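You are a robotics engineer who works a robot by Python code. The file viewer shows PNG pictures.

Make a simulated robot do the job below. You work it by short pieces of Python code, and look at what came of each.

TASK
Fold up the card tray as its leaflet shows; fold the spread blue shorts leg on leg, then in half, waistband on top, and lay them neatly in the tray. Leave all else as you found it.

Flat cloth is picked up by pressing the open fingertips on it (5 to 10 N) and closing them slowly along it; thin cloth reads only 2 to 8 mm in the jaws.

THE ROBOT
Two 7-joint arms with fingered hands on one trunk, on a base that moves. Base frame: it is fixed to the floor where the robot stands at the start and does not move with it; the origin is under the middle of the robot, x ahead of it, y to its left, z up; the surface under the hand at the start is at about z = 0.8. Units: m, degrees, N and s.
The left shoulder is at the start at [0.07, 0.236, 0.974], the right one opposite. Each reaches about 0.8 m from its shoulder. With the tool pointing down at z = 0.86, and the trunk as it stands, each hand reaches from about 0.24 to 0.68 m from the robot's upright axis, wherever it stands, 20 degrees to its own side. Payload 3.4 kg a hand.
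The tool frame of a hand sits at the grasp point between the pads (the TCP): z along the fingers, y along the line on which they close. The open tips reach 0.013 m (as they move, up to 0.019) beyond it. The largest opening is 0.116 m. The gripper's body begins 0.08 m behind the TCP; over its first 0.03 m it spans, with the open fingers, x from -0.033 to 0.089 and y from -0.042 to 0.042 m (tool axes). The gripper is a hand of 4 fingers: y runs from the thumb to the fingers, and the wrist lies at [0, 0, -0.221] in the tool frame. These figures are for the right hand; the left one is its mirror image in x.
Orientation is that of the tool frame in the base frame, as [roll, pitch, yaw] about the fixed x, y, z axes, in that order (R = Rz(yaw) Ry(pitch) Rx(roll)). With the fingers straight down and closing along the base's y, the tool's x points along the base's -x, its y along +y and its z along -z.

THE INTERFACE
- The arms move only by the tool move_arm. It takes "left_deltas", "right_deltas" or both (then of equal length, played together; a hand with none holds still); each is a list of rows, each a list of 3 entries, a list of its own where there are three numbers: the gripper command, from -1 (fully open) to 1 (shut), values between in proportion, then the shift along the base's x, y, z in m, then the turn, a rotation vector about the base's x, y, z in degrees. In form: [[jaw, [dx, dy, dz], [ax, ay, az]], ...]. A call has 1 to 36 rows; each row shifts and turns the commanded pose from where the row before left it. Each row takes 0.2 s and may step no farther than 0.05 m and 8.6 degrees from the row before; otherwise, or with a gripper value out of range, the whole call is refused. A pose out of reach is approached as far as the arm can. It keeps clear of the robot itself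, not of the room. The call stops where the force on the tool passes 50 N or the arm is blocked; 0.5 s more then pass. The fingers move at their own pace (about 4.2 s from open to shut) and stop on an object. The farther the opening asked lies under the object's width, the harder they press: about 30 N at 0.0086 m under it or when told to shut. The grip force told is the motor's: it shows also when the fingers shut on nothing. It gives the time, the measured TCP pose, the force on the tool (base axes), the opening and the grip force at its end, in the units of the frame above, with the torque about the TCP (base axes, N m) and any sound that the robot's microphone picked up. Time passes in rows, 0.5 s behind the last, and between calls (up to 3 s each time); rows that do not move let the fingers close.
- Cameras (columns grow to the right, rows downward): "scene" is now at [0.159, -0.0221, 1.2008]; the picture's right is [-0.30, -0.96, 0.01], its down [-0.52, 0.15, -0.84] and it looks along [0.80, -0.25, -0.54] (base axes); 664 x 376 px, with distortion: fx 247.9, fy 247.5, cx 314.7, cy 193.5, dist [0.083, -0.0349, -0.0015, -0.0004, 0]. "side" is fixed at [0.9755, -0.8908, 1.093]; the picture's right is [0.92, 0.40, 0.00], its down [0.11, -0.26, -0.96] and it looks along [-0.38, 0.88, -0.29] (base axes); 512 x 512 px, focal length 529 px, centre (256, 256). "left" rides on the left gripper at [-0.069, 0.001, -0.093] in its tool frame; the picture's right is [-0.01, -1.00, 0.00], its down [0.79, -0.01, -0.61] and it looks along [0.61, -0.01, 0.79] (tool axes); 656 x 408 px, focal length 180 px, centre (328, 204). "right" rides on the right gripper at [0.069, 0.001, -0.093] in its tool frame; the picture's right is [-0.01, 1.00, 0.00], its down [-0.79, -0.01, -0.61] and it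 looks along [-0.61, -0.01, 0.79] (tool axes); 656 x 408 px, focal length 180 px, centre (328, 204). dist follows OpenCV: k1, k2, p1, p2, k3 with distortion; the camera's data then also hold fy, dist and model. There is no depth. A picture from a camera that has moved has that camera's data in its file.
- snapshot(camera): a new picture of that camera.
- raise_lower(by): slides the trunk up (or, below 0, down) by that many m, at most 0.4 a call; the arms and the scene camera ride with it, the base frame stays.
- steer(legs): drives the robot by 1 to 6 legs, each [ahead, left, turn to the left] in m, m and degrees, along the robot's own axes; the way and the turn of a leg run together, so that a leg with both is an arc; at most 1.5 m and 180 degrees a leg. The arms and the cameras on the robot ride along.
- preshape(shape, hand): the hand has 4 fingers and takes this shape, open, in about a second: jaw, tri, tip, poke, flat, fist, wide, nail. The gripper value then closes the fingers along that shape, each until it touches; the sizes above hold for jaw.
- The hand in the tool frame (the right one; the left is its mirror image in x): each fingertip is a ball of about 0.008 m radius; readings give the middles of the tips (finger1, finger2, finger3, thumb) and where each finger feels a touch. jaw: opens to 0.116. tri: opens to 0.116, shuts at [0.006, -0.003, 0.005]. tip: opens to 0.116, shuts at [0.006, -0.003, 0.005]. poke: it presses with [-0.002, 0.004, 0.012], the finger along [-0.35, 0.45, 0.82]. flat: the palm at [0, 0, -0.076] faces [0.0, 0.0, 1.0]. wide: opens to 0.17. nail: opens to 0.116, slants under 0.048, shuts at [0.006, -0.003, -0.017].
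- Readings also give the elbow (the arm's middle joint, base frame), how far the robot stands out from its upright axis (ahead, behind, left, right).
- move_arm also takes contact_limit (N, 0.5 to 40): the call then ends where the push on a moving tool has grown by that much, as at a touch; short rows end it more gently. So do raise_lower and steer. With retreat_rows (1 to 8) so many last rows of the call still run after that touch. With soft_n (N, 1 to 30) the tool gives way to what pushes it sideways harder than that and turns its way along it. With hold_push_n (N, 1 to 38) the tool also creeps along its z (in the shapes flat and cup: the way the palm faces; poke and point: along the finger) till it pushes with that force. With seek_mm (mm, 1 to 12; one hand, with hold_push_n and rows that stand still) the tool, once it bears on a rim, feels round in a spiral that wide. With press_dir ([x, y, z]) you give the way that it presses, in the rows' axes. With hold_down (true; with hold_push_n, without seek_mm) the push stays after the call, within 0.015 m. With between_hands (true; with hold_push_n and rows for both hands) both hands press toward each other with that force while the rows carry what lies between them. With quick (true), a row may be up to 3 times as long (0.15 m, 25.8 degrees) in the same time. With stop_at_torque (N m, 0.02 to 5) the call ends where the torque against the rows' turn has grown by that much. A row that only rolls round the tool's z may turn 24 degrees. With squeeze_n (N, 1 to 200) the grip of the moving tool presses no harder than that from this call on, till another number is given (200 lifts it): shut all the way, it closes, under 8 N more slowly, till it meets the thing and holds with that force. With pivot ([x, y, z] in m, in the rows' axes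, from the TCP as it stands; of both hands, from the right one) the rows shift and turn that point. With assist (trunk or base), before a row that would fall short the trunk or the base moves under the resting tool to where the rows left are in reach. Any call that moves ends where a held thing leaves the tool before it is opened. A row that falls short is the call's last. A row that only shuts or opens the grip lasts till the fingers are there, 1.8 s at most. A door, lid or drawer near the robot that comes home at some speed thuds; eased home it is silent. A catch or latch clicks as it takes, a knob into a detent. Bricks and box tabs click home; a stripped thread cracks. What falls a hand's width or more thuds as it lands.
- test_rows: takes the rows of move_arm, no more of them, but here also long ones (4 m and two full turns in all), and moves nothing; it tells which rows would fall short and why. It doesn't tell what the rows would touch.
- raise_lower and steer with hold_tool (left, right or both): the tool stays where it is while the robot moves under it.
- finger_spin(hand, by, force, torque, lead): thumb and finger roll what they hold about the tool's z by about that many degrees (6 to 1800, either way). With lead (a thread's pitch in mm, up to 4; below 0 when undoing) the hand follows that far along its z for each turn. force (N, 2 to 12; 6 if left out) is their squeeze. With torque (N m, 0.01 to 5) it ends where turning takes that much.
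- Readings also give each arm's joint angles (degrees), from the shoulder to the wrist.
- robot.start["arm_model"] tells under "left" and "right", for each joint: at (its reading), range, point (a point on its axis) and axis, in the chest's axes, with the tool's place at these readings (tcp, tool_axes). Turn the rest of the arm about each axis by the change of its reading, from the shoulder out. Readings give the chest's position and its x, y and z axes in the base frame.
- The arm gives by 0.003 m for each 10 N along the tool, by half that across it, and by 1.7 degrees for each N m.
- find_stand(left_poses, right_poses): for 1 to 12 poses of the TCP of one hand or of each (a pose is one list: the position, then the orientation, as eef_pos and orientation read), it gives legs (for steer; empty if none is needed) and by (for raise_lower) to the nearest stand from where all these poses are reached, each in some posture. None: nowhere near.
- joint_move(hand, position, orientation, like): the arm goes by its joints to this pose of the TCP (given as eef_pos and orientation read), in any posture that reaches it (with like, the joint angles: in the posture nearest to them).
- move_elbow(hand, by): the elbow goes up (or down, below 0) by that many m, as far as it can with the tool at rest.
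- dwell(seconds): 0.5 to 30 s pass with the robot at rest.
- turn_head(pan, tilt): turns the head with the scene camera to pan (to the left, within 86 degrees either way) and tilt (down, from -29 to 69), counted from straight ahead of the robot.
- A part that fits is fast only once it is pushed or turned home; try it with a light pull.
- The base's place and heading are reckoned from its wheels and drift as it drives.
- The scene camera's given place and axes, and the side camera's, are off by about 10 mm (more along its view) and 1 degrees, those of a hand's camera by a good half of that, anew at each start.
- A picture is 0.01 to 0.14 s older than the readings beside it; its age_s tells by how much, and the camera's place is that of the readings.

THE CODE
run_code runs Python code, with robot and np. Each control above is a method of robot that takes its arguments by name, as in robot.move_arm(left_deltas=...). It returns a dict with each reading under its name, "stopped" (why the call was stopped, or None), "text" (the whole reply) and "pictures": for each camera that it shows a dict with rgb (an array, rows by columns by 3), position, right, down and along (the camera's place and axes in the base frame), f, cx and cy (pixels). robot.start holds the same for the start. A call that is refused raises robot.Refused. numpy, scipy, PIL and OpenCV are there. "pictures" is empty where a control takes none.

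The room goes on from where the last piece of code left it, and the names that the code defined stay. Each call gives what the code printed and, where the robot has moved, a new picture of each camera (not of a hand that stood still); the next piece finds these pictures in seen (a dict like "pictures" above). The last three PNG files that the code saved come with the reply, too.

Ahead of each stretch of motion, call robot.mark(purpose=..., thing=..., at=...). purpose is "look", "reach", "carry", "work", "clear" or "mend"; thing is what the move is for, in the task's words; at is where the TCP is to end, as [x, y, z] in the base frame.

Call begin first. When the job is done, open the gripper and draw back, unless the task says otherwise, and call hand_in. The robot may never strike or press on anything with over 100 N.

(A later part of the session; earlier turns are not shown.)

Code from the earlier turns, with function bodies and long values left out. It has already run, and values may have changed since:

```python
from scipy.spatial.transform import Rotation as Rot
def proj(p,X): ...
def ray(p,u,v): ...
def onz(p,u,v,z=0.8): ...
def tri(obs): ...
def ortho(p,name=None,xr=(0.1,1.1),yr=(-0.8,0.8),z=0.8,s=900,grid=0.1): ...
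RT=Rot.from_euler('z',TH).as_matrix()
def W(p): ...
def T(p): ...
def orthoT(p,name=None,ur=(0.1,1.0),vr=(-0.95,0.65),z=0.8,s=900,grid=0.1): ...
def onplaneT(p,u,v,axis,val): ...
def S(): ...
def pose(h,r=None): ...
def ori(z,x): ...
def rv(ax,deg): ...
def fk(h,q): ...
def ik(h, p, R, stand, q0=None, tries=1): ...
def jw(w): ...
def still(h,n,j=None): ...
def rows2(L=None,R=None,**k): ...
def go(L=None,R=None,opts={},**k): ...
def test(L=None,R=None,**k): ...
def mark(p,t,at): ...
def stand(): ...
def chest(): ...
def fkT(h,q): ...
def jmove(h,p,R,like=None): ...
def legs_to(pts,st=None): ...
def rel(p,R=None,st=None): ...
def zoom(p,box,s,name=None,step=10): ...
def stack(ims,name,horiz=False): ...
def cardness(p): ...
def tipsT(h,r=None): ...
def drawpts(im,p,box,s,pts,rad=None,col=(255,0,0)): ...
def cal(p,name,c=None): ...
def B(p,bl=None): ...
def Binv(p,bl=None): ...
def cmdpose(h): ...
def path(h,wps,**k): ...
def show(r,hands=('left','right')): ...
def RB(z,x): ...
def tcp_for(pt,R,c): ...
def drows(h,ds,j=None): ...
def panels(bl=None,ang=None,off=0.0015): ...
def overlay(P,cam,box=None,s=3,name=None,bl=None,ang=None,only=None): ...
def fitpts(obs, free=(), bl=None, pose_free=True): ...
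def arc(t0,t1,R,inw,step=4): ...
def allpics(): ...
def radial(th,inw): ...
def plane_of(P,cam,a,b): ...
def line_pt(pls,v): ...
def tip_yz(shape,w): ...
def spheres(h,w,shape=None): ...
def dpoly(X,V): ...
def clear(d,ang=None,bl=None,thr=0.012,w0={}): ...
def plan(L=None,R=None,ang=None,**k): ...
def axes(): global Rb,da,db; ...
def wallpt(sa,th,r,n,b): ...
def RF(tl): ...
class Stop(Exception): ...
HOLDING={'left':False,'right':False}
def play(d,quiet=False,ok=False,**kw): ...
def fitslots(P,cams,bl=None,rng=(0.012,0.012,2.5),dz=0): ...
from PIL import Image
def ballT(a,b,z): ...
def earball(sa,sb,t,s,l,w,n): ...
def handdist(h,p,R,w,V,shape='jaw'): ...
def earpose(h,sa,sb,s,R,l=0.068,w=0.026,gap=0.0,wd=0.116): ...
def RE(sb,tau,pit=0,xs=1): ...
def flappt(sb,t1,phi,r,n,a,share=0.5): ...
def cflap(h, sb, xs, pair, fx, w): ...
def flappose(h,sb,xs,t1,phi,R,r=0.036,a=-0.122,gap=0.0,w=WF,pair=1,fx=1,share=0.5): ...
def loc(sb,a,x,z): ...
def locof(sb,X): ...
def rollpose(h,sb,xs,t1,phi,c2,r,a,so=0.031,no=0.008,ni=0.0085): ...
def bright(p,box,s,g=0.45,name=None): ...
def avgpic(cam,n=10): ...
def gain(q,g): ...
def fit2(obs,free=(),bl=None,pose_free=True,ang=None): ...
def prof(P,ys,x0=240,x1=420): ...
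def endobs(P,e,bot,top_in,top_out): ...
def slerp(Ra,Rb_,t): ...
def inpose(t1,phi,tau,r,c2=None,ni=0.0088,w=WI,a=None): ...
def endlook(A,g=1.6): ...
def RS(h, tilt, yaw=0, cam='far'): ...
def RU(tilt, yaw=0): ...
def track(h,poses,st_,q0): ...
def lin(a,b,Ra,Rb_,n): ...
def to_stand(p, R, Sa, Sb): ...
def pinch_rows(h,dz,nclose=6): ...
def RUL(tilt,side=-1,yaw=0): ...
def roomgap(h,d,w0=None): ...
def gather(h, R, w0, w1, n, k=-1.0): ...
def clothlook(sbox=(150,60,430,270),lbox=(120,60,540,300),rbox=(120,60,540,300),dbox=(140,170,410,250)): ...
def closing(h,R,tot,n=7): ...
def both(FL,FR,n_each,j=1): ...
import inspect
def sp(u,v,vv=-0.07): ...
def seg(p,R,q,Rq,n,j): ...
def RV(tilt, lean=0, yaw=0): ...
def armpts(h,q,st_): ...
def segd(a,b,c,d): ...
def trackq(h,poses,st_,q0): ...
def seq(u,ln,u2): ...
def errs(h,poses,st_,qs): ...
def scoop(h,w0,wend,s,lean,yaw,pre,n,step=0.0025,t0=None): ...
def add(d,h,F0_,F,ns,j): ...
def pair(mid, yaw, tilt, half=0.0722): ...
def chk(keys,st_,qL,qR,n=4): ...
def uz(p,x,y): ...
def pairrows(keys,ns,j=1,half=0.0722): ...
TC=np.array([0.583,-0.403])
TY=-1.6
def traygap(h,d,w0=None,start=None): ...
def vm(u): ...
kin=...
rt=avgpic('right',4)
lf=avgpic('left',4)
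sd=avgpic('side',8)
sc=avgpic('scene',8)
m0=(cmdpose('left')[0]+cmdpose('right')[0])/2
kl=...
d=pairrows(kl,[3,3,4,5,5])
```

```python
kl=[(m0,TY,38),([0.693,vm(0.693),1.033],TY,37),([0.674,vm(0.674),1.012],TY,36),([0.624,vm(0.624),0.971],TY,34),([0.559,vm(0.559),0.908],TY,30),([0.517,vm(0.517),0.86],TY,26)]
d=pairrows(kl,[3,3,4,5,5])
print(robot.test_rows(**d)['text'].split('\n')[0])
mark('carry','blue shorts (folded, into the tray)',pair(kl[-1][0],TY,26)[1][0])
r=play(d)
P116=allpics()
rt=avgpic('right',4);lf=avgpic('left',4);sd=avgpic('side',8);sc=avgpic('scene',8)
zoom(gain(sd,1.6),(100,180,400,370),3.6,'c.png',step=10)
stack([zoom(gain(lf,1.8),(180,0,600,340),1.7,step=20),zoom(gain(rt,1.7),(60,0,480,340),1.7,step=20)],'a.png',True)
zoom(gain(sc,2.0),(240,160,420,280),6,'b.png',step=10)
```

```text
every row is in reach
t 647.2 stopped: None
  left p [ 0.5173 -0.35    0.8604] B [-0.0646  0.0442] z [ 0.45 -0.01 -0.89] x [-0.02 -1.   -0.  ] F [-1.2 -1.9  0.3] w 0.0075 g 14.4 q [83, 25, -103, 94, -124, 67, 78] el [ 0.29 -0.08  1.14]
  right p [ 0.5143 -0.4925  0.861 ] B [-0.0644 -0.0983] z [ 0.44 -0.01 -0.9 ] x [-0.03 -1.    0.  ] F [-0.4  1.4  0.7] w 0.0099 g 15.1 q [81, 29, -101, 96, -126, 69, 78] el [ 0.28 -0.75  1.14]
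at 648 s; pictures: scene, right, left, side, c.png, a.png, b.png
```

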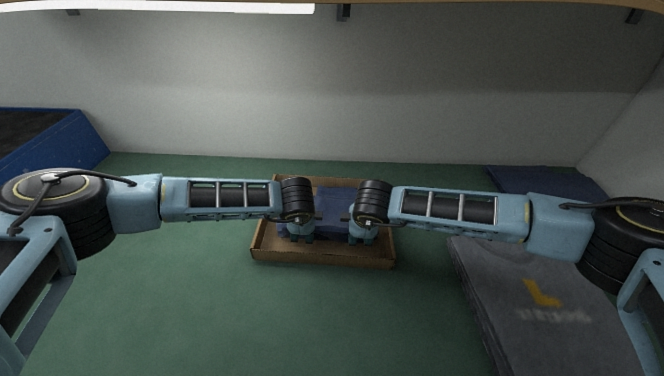

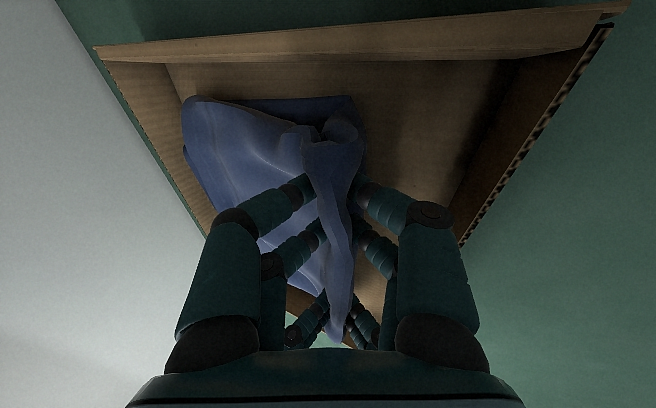

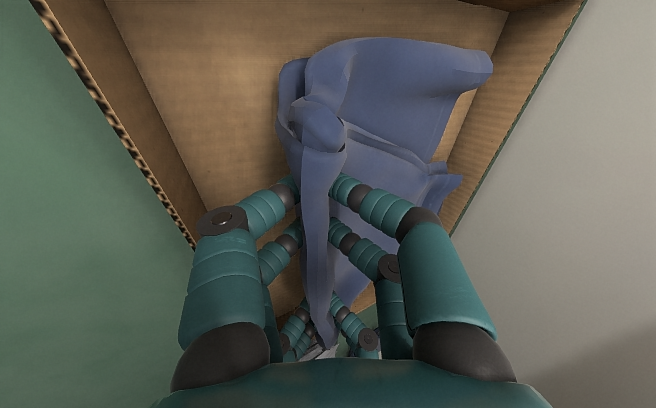

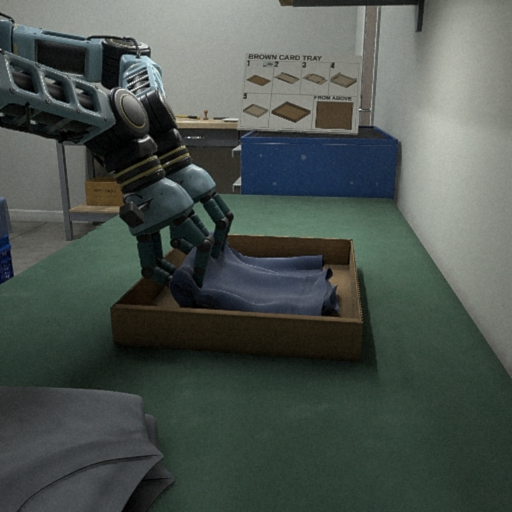

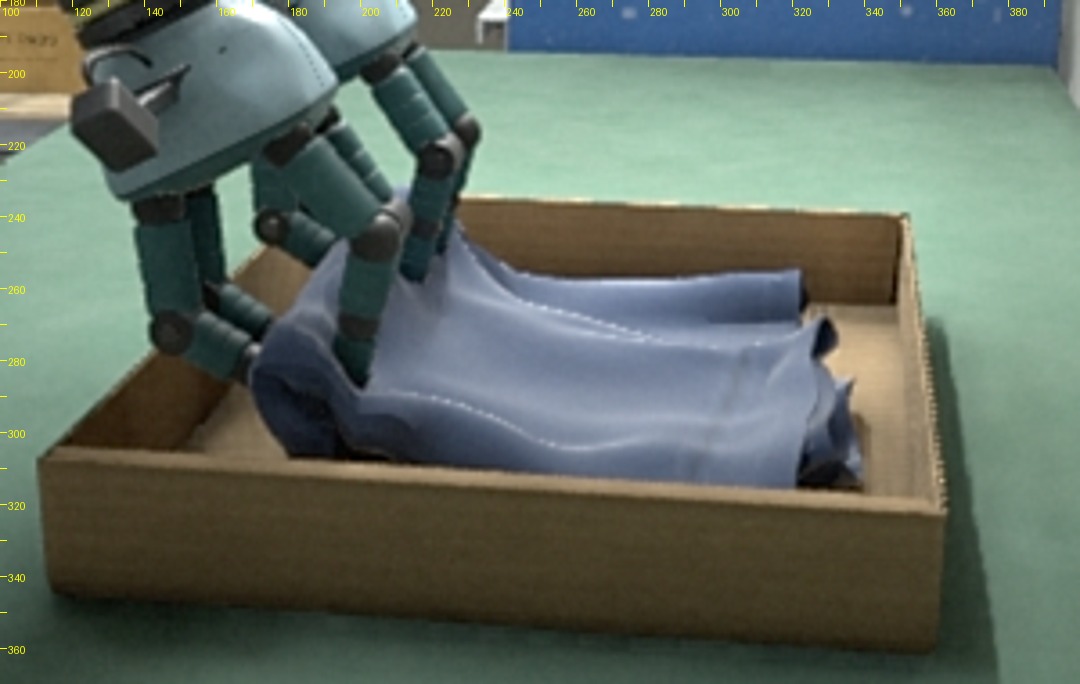

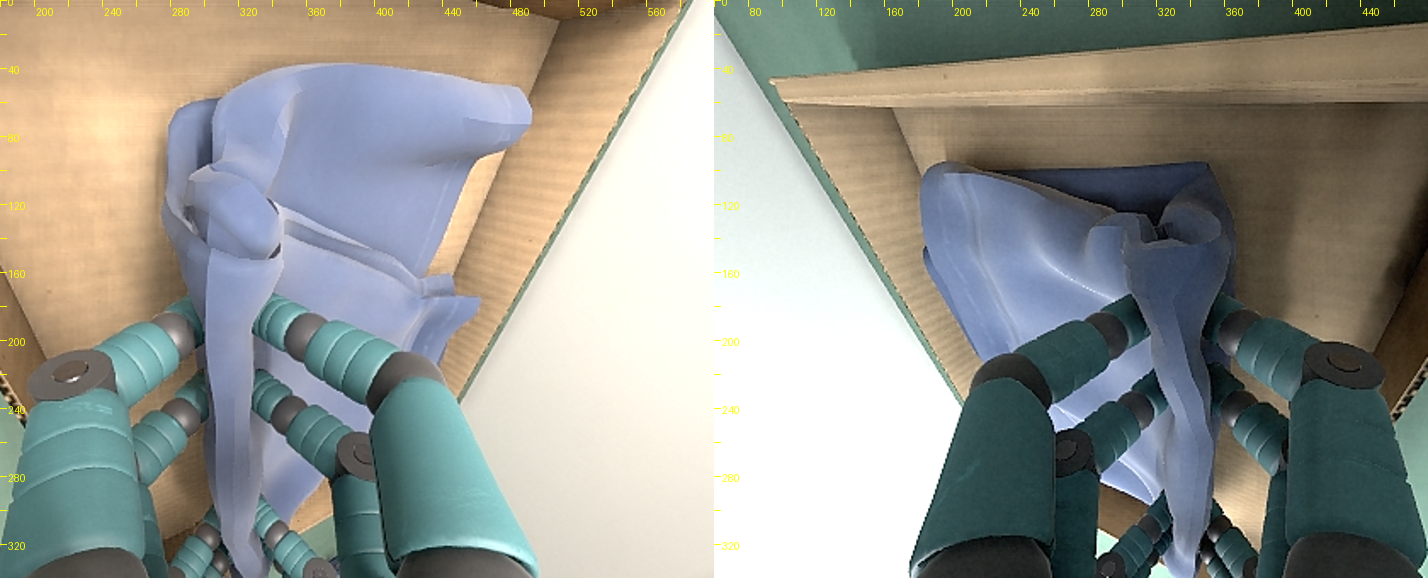

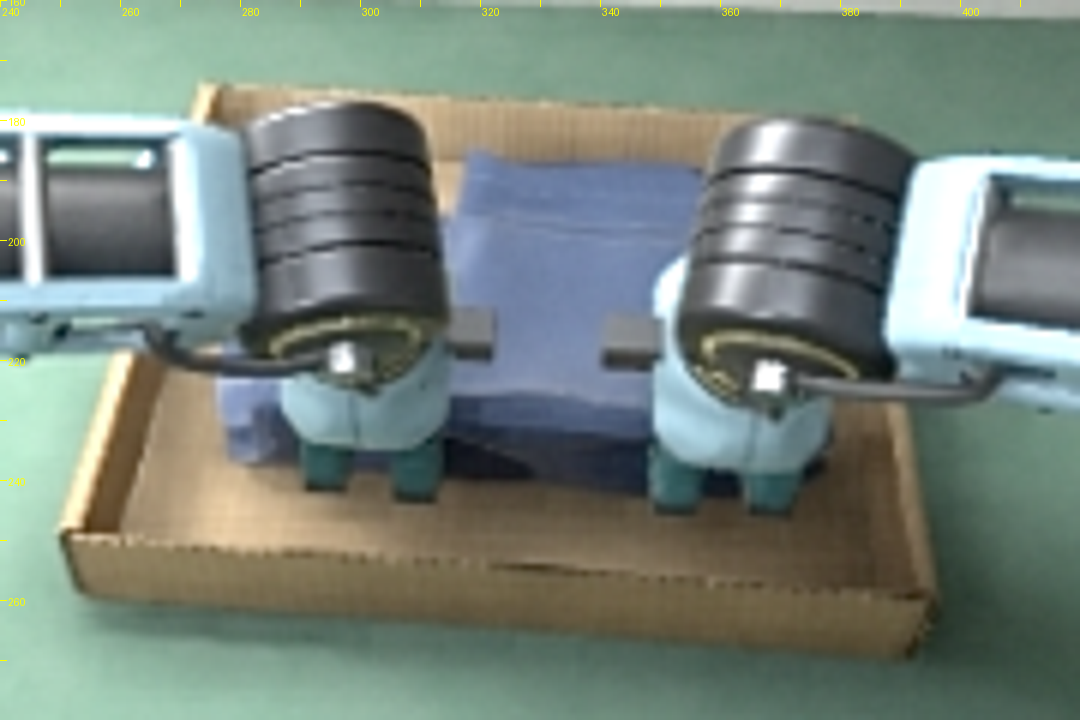

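```python
m0=(cmdpose('left')[0]+cmdpose('right')[0])/2
j34=jw(0.036)
k1=[(m0,TY,26),([0.499,vm(0.499),0.851],TY,25)]
k2=[k1[-1],([0.497,vm(0.497),0.858],TY,19),([0.478,vm(0.478),0.874],TY,15),([0.462,vm(0.462),0.90],TY,14),([0.44,vm(0.44),0.96],TY,14)]
d1=pairrows(k1,[3],half=0.0715)
dall=pairrows([k1[0]]+k2,[3,6,4,3,3],half=0.0715)
for k in dall:
    for row in dall[k][3:]: row[0]=j34
print(robot.test_rows(**dall)['text'].split('\n')[0],traygap('left',dall),traygap('right',dall))
assert min(traygap('left',dall)[0][0],traygap('right',dall)[0][0])>=0.005
r=play({k:v[:3] for k,v in dall.items()},quiet=True)
HOLDING['left']=HOLDING['right']=False
mark('clear','blue shorts (in the tray)',pair(k2[-1][0],TY,14)[1][0])
r=play({k:v[3:] for k,v in dall.items()})
P117=allpics()
rt=avgpic('right',4);lf=avgpic('left',4);sd=avgpic('side',8);sc=avgpic('scene',8)
zoom(gain(sd,1.6),(100,180,400,370),3.6,'c.png',step=10)
stack([zoom(gain(lf,1.8),(240,0,620,300),1.8,step=20),zoom(gain(rt,1.7),(40,0,420,300),1.8,step=20)],'a.png',True)
```

```text
every row is in reach (array([0.006, 0.148, 0.031]), array([ 2, 18,  2])) (array([0.006, 0.152, 0.031]), array([ 2, 18,  2]))
t 653.5 stopped: None
  left p [ 0.4424 -0.3493  0.9608] B [-0.1394  0.0433] z [ 0.24 -0.01 -0.97] x [-0.03 -1.    0.  ] F [-0.7  0.4  0.5] w 0.0364 g 0.0 q [94, 30, -95, 106, -101, 82, 75] el [ 0.28 -0.06  1.19]
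  right p [ 0.4374 -0.4915  0.9593] B [-0.1412 -0.099 ] z [ 0.25 -0.01 -0.97] x [-0.03 -1.    0.  ] F [0.1 0.3 0.3] w 0.0371 g 0.1 q [91, 34, -92, 109, -104, 85, 78] el [ 0.27 -0.77  1.18]
at 654 s; pictures: scene, right, left, side, c.png, a.png
```

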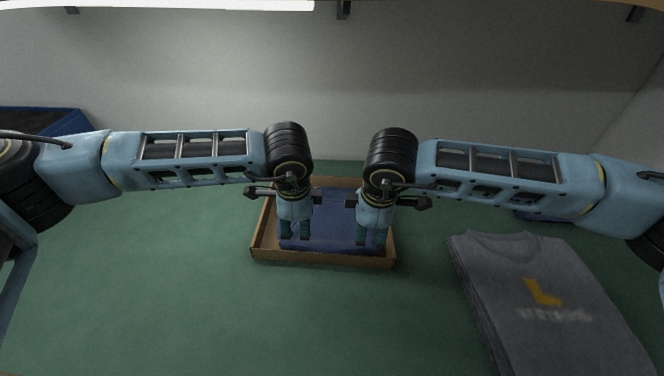

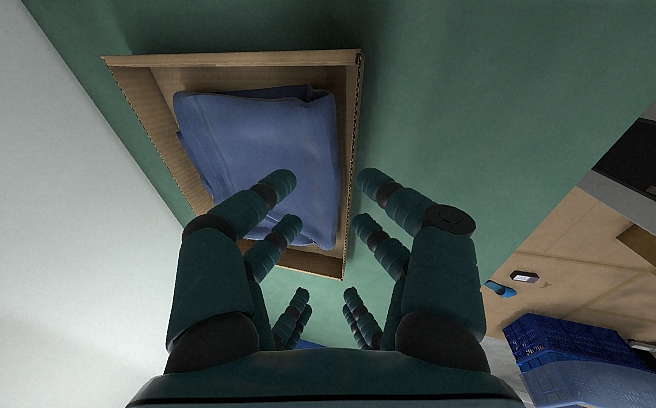

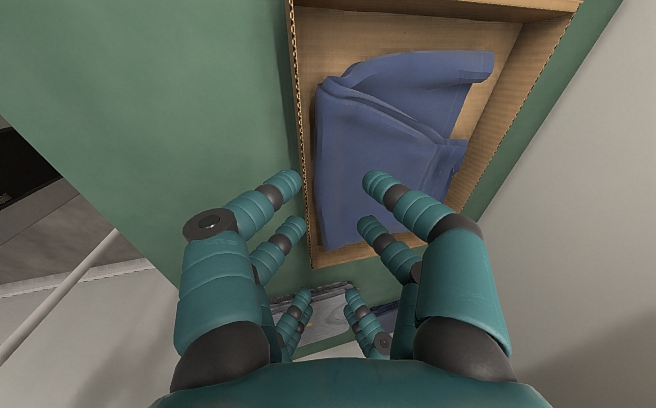

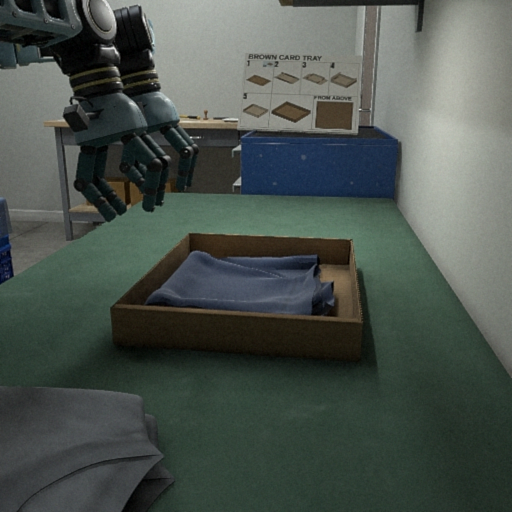

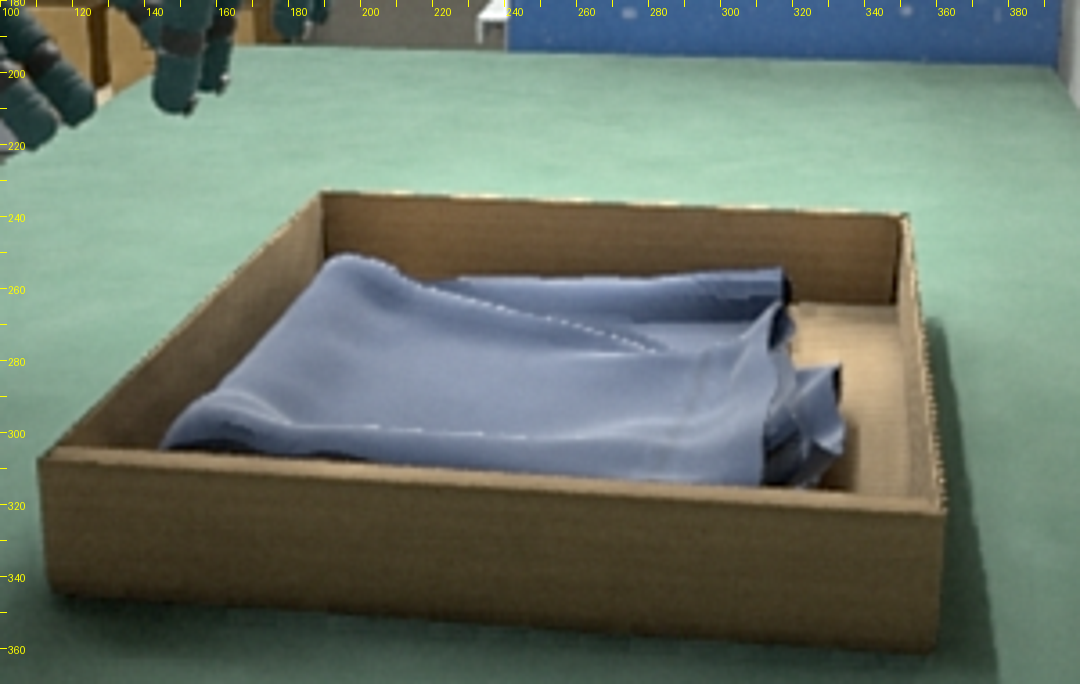

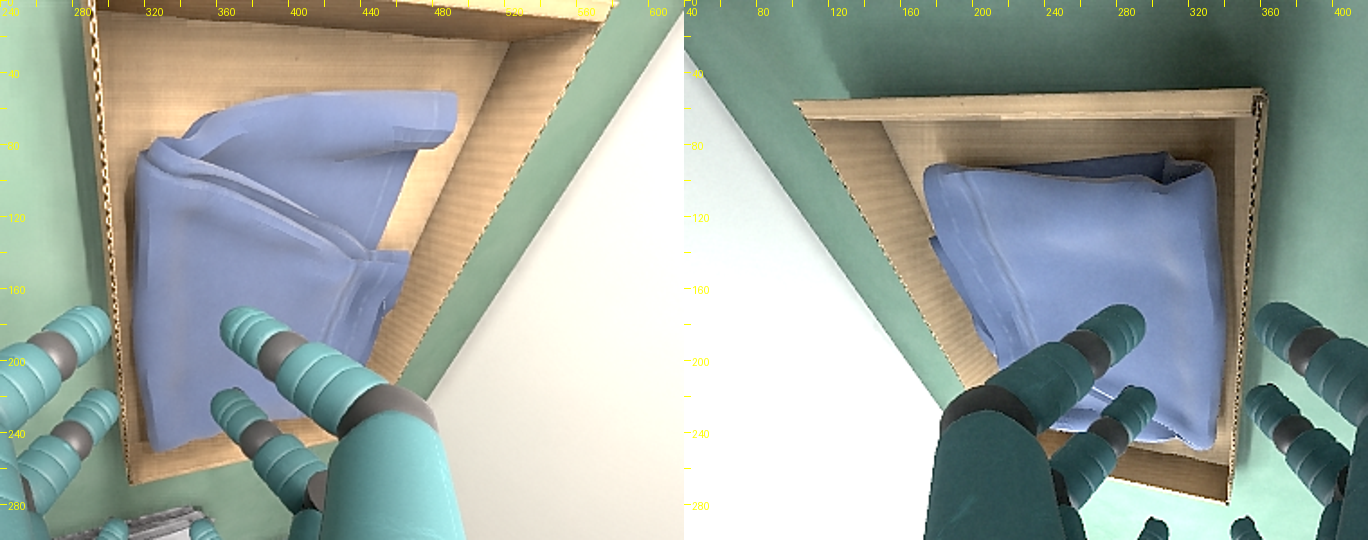

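```python
rt=avgpic('right',10);lf=avgpic('left',10);sd=avgpic('side',14);sc=avgpic('scene',8)
stack([orthoT(gain(lf,1.8),None,(0.41,0.76),(-0.60,-0.21),z=0.812,s=1750,grid=0.05),orthoT(gain(rt,1.7),None,(0.41,0.76),(-0.60,-0.21),z=0.812,s=1750,grid=0.05)],'a.png',True)
zoom(gain(sd,1.9),(250,245,350,322),12,'c.png',step=5)
zoom(gain(lf,2.0),(310,35,510,200),6,'b.png',step=10)
```

```text
at 654 s; pictures: a.png, c.png, b.png
```

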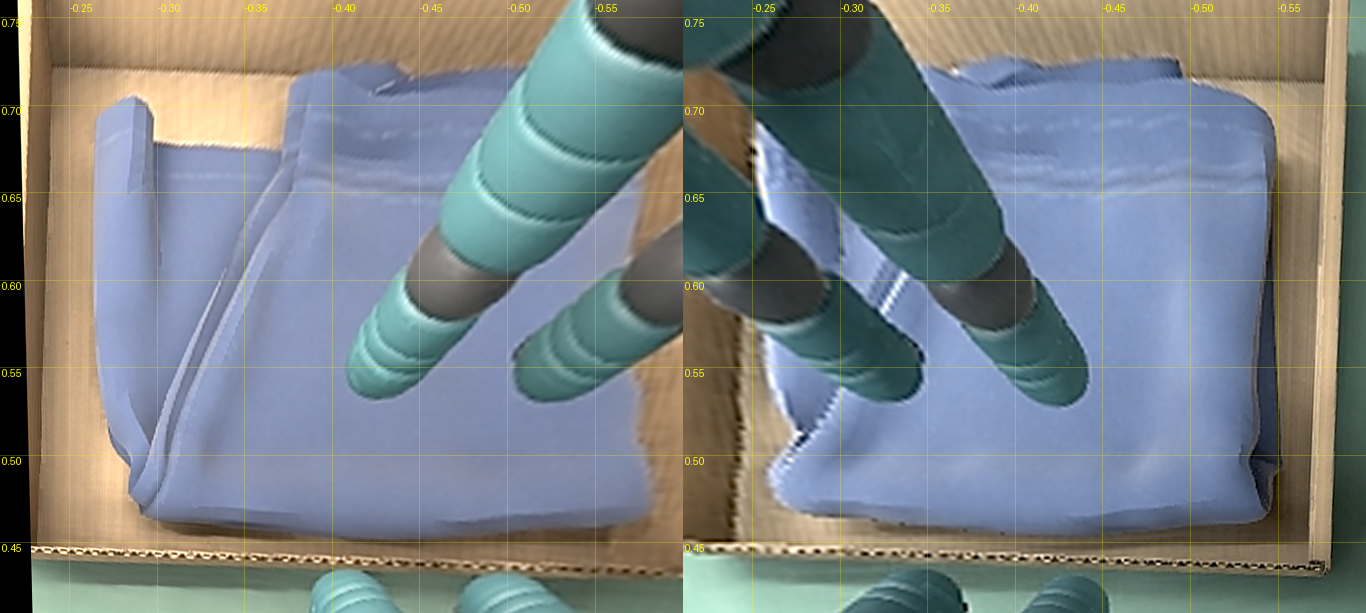

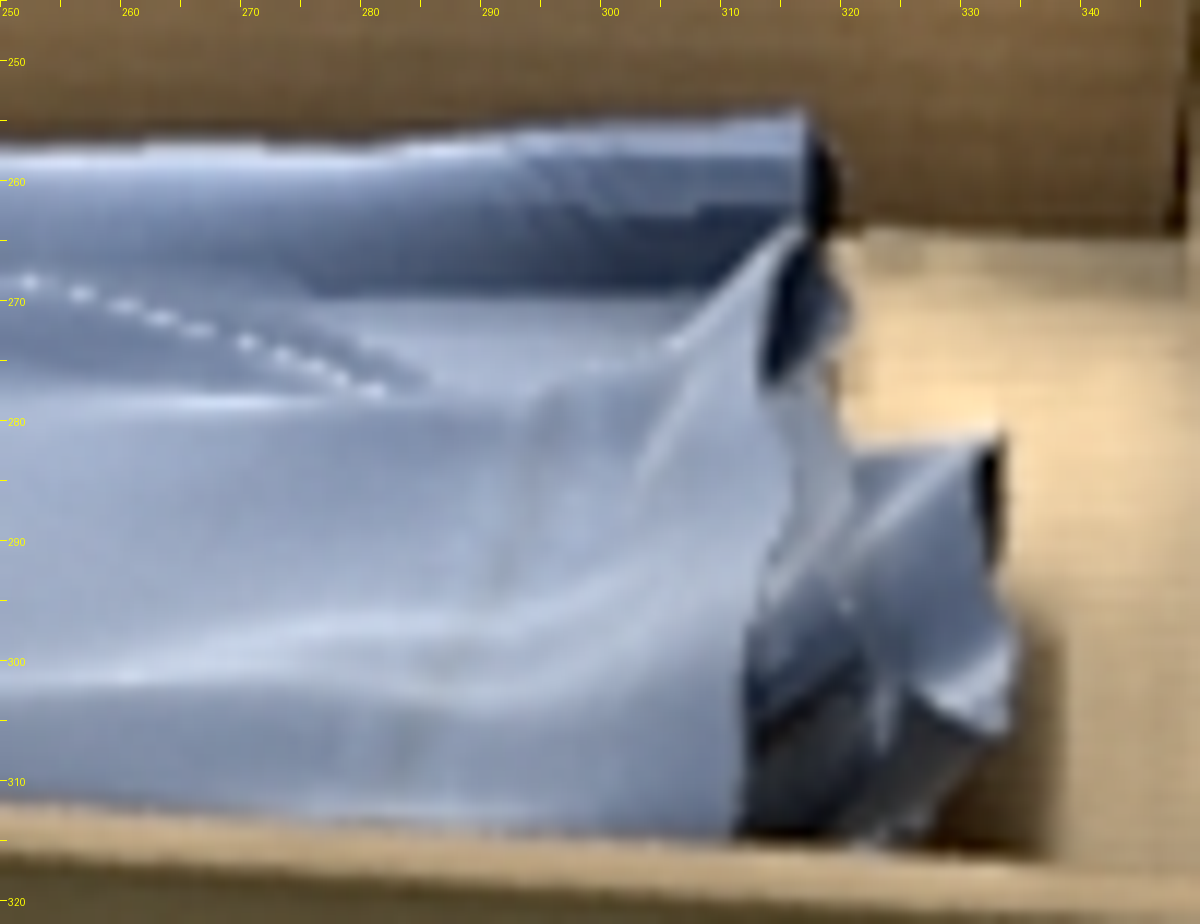

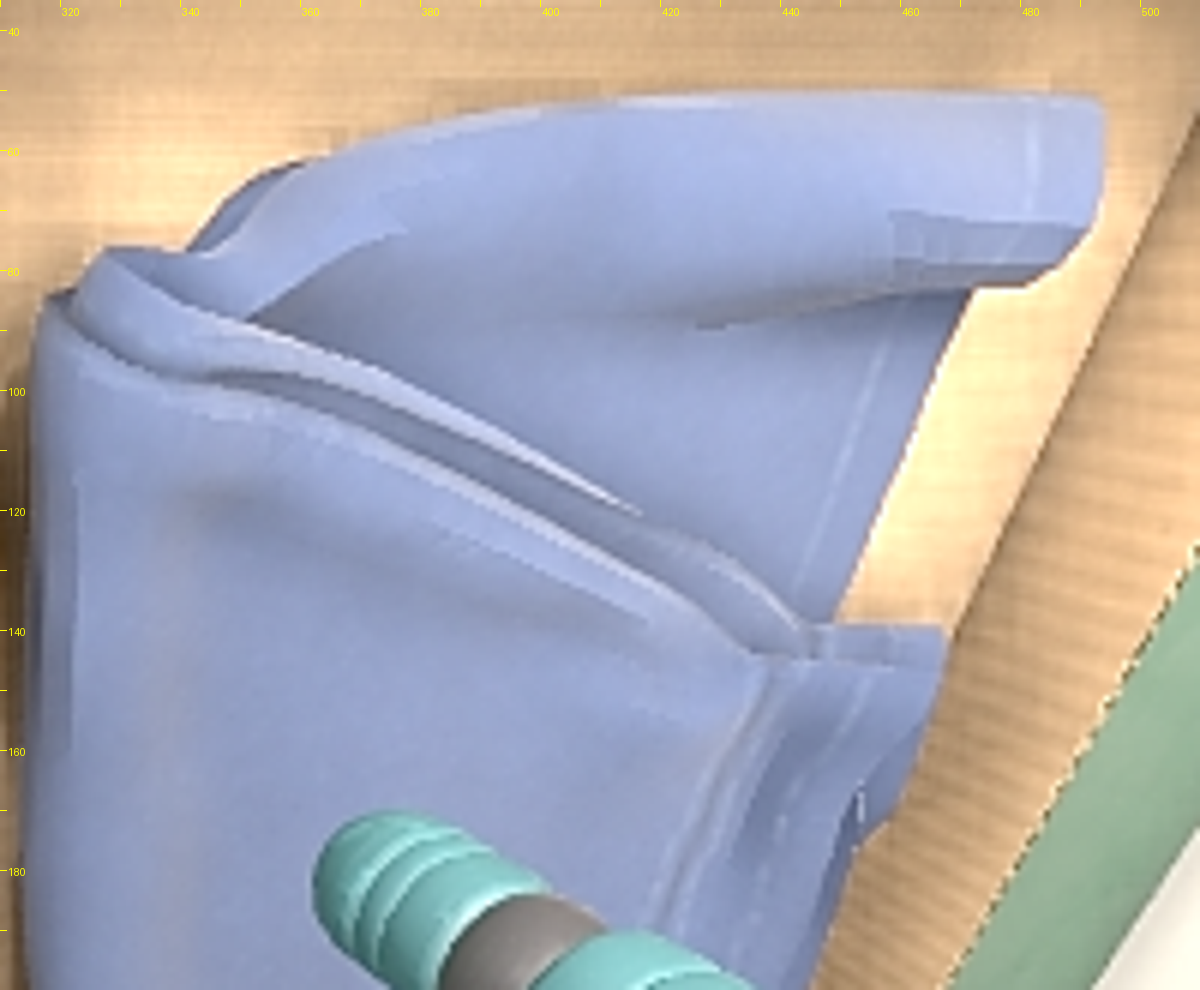

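```python
g=globals()
print([k for k in g if not k.startswith('_') and not callable(g[k]) and not inspect.ismodule(g[k])])
for k in ['LEAF_PARK','STAND_PARK','Rleaf','Rhang','gl','Rz90']:
    print(k,g.get(k))
s0=robot.start
print({k:s0[k] for k in s0 if 'eef' in k or 'orientation' in k or 'joint angles' in k or 'chest pos' in k})
Image.fromarray(s0['pictures']['side']['rgb']).resize((900,900)).save('a.png')
Image.fromarray(s0['pictures']['scene']['rgb']).resize((1328,752)).save('b.png')
```

```text
['robot', 'seen', 'st', 'k', 'p', 'P0', 'r', 'TH', 'RT', 'P1', 'P2', 's', 'b', 'AM', 'LAST', 'JAW', 'h', 'a', 'Rleaf', 'cz', 'st_', 'Rr', 'ax', 'top', 'P3', 'Rpre', 'tgt', 'q0', 'e', 'q', 'el', 'wr', 'q1', 'qa', 't', 'R', 'pts', 'pp', 'P4', 'gl', 'R_', 'Rhang', 'P5', 'lg', 'P6', 'Rz90', 'uu', 'vv', 'f0', 'LEAF_PARK', 'RD', 'pr', 'Rr2', 'pl', 'Rl2', 'L_', 'STAND_PARK', 'P7', 'P8', 'P9', 'R9', 'ims', 'box', 'im', 'CAL', 'OB', 'names', 'd0', 'TIP', 'nom', 'cams', 'ZC', 'res', 'sol', 'x', 'i', 'DIM', 'BL', 'ride', 'tg', 'd', 'a_', 'b_', 'Rb', 'pL', 'CMD', 'ZT', 'CN', 'Rn', 'b0', 'da', 'rows', 'up_', 'P10', 'A_', 'HW', 'BE', 'BW', 'H1', 'H2', 'H3', 'ZH', 'ANG', 'P11', 'db', 'Re', 'CE', 'pE', 'P12', 'ds', 'th', 'corr', 'out', 'P13', 'g', 'Re2', 'ae', 'Q', 'pQ', 'Rl', 'P14', 'PR0', 'P15', 'pls', 'v', 'P16', 'pH', 'P17', 'SHAPE', 'ed', 'Re3', 'P18', 'P19', 'P20', 'P21', 'b1', 'P22', 'P23', 'P24', 'b23', 'pP', 'P25', 'w_', 'P26', 'pl0', 'dl', 'P27', 'st2', 'off', 'Rf', 'CF', 'bR', 'P28', 'pc', 'P29', 'P30', 'P31', 'P32', 'P33', 'P34', 'P35', 'HOLDING', 'bq', 'P36', 'P37', 'n', 'P38', 'R10', 'wp', 'P39', 'bl', 'c', 'P', 'w', 'bB', 'RL0', 'RLc', 'pR', 'RRc', 'Ra', 'Lw', 'Rw', 'P40', 'Rq', 'P41', 'ws', 'rowsR', 'rowsL', 'dp', 'P42', 'pc_', 'Rc_', 'ct', 'cw', 'tl', 'dz', 'P43', 'Rm', 'pFL0',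 'R3', 'p0', 'R7', 'La', 'Lb', 'P44', 'P45', 'R16', 'P46', 'P47', 'uv', 'X', 'xs', 't1', 'phi', 'tau', 'pit', 'WF', 'Rh', 'ch', 'ph', 'n_', 'J', 'P48', 'aF', 'Lk', 'Lm', 'ph_', 'p_', 'P49', 'Lm2', 'P50', 'A50', 'Lm3', 'P51', 'A51', 'aM', 'Lr', 'r_', 'R2', 'ci', 'd1', 'P52a', 'A52', 'obs', 't1r', 'phr', 'pe', 'Lr2', 'Ls', 'c2', 'so', 'P53', 'A53', 'acc', 'pr_', 'P54', 'A54', 'qs', 'qr', 'Le', 'P55', 'A55', 'P56', 'A56', 'P57', 'A57', 'WI', 'Rk', 'cI', 'P58', 'A58', 'P59', 'bl46', 'flat', 'ql', 'P60', 'P61', 'R0', 'P62', 'P63', 'P64', 'P65', 'nm', 'xc', 'obs2', 'P66', 'co', 'rot', 'BT', 'BL0', 'pFR0', 'P67', 'P68', 'R15', 'pF0', 'pre', 'l', 'P69', 'sw', 'bk', 'P70', 'wd', 'pN0', 'swn', 'pb', 'R1', 'P71', 'P72', 'K1', 'tips', 'bkn', 'hk0', 'P73', 'hk', 'P74', 'A74', 'rr', 'P75', 'A75', 'nm_', 'LL', 'eb', 'R36', 'ov', 'A76', 'z', 'fin', 'dd', 'W_', 'p1', 'Rb1', 'P76', 'K2', 'P77', 'A77', 'P78', 'A78', 'qd', 'CMDR', 'Lc', 'P79', 'tgtp', 'P80', 'tch', 'P81', 'P82', 'P83', 'L', 'P84', 'c73', 'c71', 'c74', 'res_', 'zb', 's0', 'best', 'PP', 'sc', 'tgt_', 's_', 'dr', 'p2', 'l1', 'l2', 'r1', 'r2', 'P85', 'P86', 'S1', 'S2', 'ql0', 'qr0', 'zc', 'u2', 'RL1', 'RR1', 'w0', 'll', 'P87', 'P88', 'cL', 'gL', 'gR', 'wL', 'wR', 'P89', 'P90', 'RL_', 'pR_', 'RR_', 'P91', 'cr', 'cl', 'S1b', 'pp_', 'mn', 'j', 'P92', 'P93', 'P94', 'P95', 'cs', 'cd', 'wS', 'yS', 'P96', 'wP', 'hl', 'hr', 'P97', 'P98', 'ZC0', 'FL', 'FR', 'P99', 'P100', 'sd', 'rt', 'lf', 'o1', 'o2', 'st0', 'qL', 'qR', 'back', 'pL1', 'pR1', 'end', 'P101', 'o3', 'GL', 'GR', 'P102', 'P103', 'j5', 'rel1', 'P104', 'RC', 'j9', 'P105', 't0', 'dm', 'su', 'sv', 'hd', 'sq', 'SA', 'j7', 'preL', 'preR', 'a1', 'a2', 'relR', 'P106', 'P107', 'P108', 'j8', 'GLp', 'GRp', 'RLg', 'RRg', 'F0', 'HL', 'HR', 'im1', 'P109', 'j6', 'RLs', 'RRs', 'd2', 'dall',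 'P110', 'j36', 'P111', 'j12', 'u', 'ln', 'P112', 'pLn', 'pRn', 'P113', 'j52', 'dr_', 'SB', 'SC', 'ah', 'cm', 'keys', 'qb', 'keys2', 's1', 'k0', 'P114', 'TC', 'TY', 'm0', 'kin', 'P115', 'kl', 'P116', 'j34', 'k1', 'k2', 'row', 'P117']
LEAF_PARK (array([0.5996, 0.9044, 1.2155]), array([[ 1.    , -0.0021, -0.0071],
       [-0.0052, -0.8805, -0.4741],
       [-0.0052,  0.4741, -0.8805]]))
STAND_PARK (np.float64(-0.10545469867752036), np.float64(0.690399128422707), np.float64(73.3), 1.4267)
Rleaf [[ 0.     -0.8829 -0.4695]
 [-1.      0.      0.    ]
 [ 0.      0.4695 -0.8829]]
Rhang [[ 0.     -0.9659 -0.2588]
 [-1.      0.      0.    ]
 [ 0.      0.2588 -0.9659]]
gl [ 0.3517 -0.313   1.0496]
Rz90 [[ 0. -1.  0.]
 [ 1.  0.  0.]
 [ 0.  0.  1.]]
{'left_eef_pos': [0.4868, 0.1104, 0.9903], 'left_orientation': [-180.0, 0.0, 180.0], 'left_joint angles': [137.0, 21.1, -114.7, 76.3, -48.0, 96.6, -42.1], 'right_eef_pos': [0.3525, -0.2579, 1.0292], 'right_orientation': [180.0, 0.0, -179.6], 'right_joint angles': [1.3, 133.7, 32.1, 107.9, -37.5, 99.2, 125.1], 'chest position': [0.0094, 0.0066, 0.9771]}
at 654 s; pictures: a.png, b.png
```

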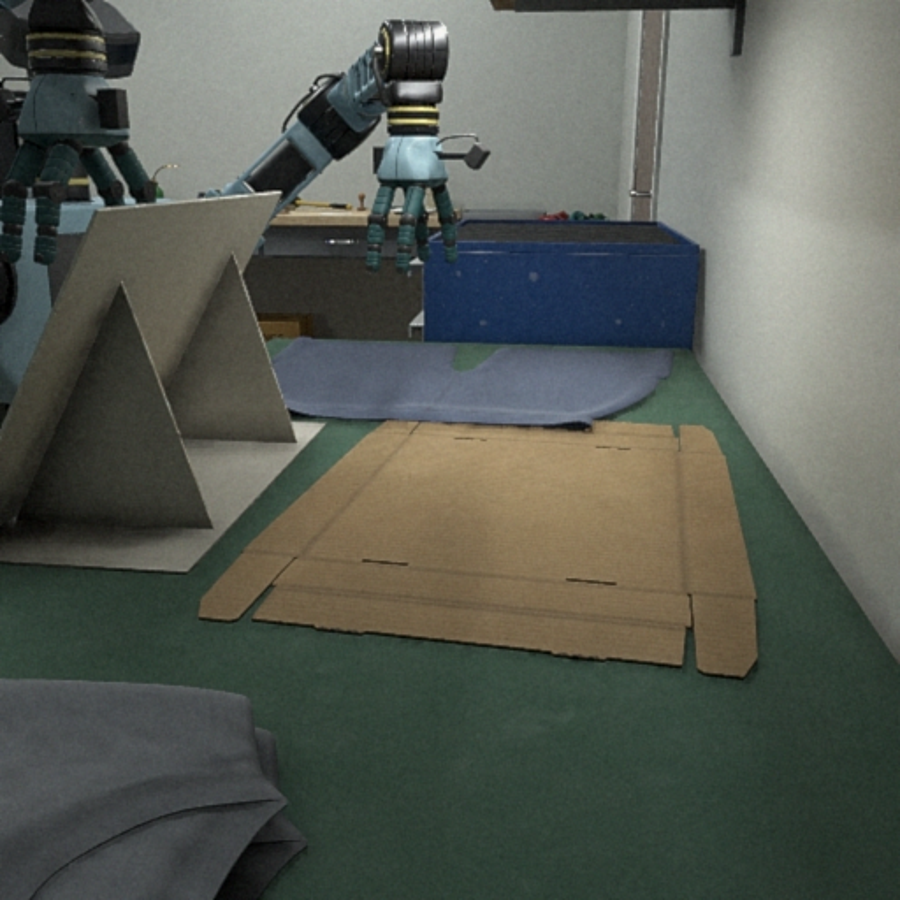

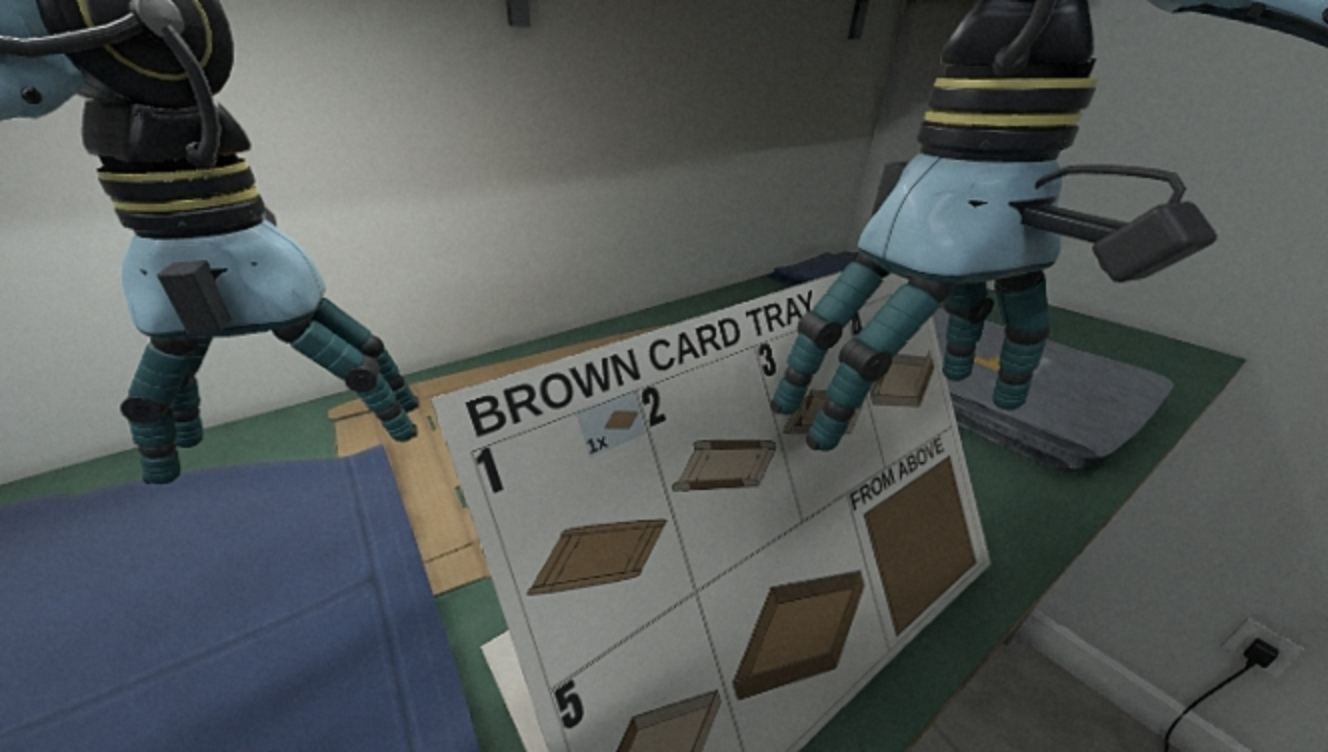

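```python
def hand_from_cam(p,h):
    m=1 if h=='right' else -1
    Ct=np.array([[-0.01,m*1.0,0.0],[-m*0.79,-0.01,-0.61],[-m*0.61,-0.01,0.79]]).T
    U,_,Vt=np.linalg.svd(Ct);Ct=U@Vt
    M=RT.T@np.stack([p['right'],p['down'],p['along']],1);R=M@Ct.T
    return T(p['position'])-R@[m*0.069,0.001,-0.093],R
ims=[]
for nm in['P3','P4','P5','P6','P7','P8']:
    Pk=g[nm];print(nm,list(Pk.keys()),'head',np.round(T(Pk['scene']['position']),3),np.round(T(Pk['scene']['along']),2))
    for h in('left','right'):
        if h in Pk:
            p_,R_=hand_from_cam(Pk[h],h);print('   ',h,np.round(p_,3),'z',np.round(R_[:,2],2),'x',np.round(R_[:,0],2))
    ims.append(Image.fromarray(Pk['scene']['rgb']))
o=Image.new('RGB',(1328,376*3))
for i,im in enumerate(ims): o.paste(im,((i%2)*664,(i//2)*376))
o.save('a.png')
o=Image.new('RGB',(1312,408*3))
for i,nm in enumerate(['P3','P4','P5','P6','P7','P8']):
    if 'right' in g[nm]: o.paste(Image.fromarray(g[nm]['right']['rgb']),((i%2)*656,(i//2)*408))
o.save('b.png')
```

```text
P3 ['scene', 'right', 'left', 'side'] head [ 0.146 -0.051  1.448] [ 0.62 -0.32 -0.71]
    left [ 0.499 -0.035  0.988] z [ 0. -0. -1.] x [-0.96  0.29 -0.  ]
    right [ 0.263 -0.348  1.027] z [-0.01  0.   -1.  ] x [-0.96  0.28  0.01]
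P4 ['scene', 'right', 'left', 'side'] head [ 0.146 -0.05   1.449] [ 0.62 -0.32 -0.71]
    left [0.389 0.121 0.989] z [ 0. -0. -1.] x [-0.96  0.29 -0.  ]
    right [ 0.336 -0.315  1.134] z [-0.15 -0.01 -0.99] x [ 0.01 -1.    0.01]
P5 ['scene', 'right', 'left', 'side'] head [ 0.149 -0.05   1.63 ] [ 0.62 -0.32 -0.71]
    left [0.39  0.121 1.167] z [ 0.  0. -1.] x [-0.96  0.29 -0.  ]
    right [ 0.352 -0.313  1.303] z [-0.26 -0.   -0.96] x [ 0.01 -1.    0.  ]
P6 ['scene', 'right', 'left', 'side'] head [0.002 0.757 1.632] [ 0.7   0.1  -0.71]
    left [-0.222  1.081  1.169] z [ 0.    0.01 -1.  ] x [-0.29 -0.96 -0.01]
    right [0.21  1.044 1.303] z [ 0.01 -0.26 -0.97] x [1.   0.01 0.01]
P7 ['scene', 'right', 'left', 'side'] head [ 0.158 -0.348  1.366] [ 0.6  0.  -0.8]
    left [ 0.397 -0.191  0.918] z [-0.    0.01 -1.  ] x [ 0.01 -1.   -0.01]
    right [ 0.4   -0.496  0.919] z [ 0. -0. -1.] x [ 0.02 -1.    0.  ]
P8 ['scene', 'right', 'left', 'side'] head [ 0.159 -0.348  1.366] [ 0.6  0.  -0.8]
    left [ 0.564 -0.213  0.838] z [-0.    0.01 -1.  ] x [-0.   -1.   -0.01]
    right [ 0.549 -0.43   0.838] z [-0.   -0.01 -1.  ] x [ 0.01 -1.    0.01]
at 654 s; pictures: a.png, b.png
```

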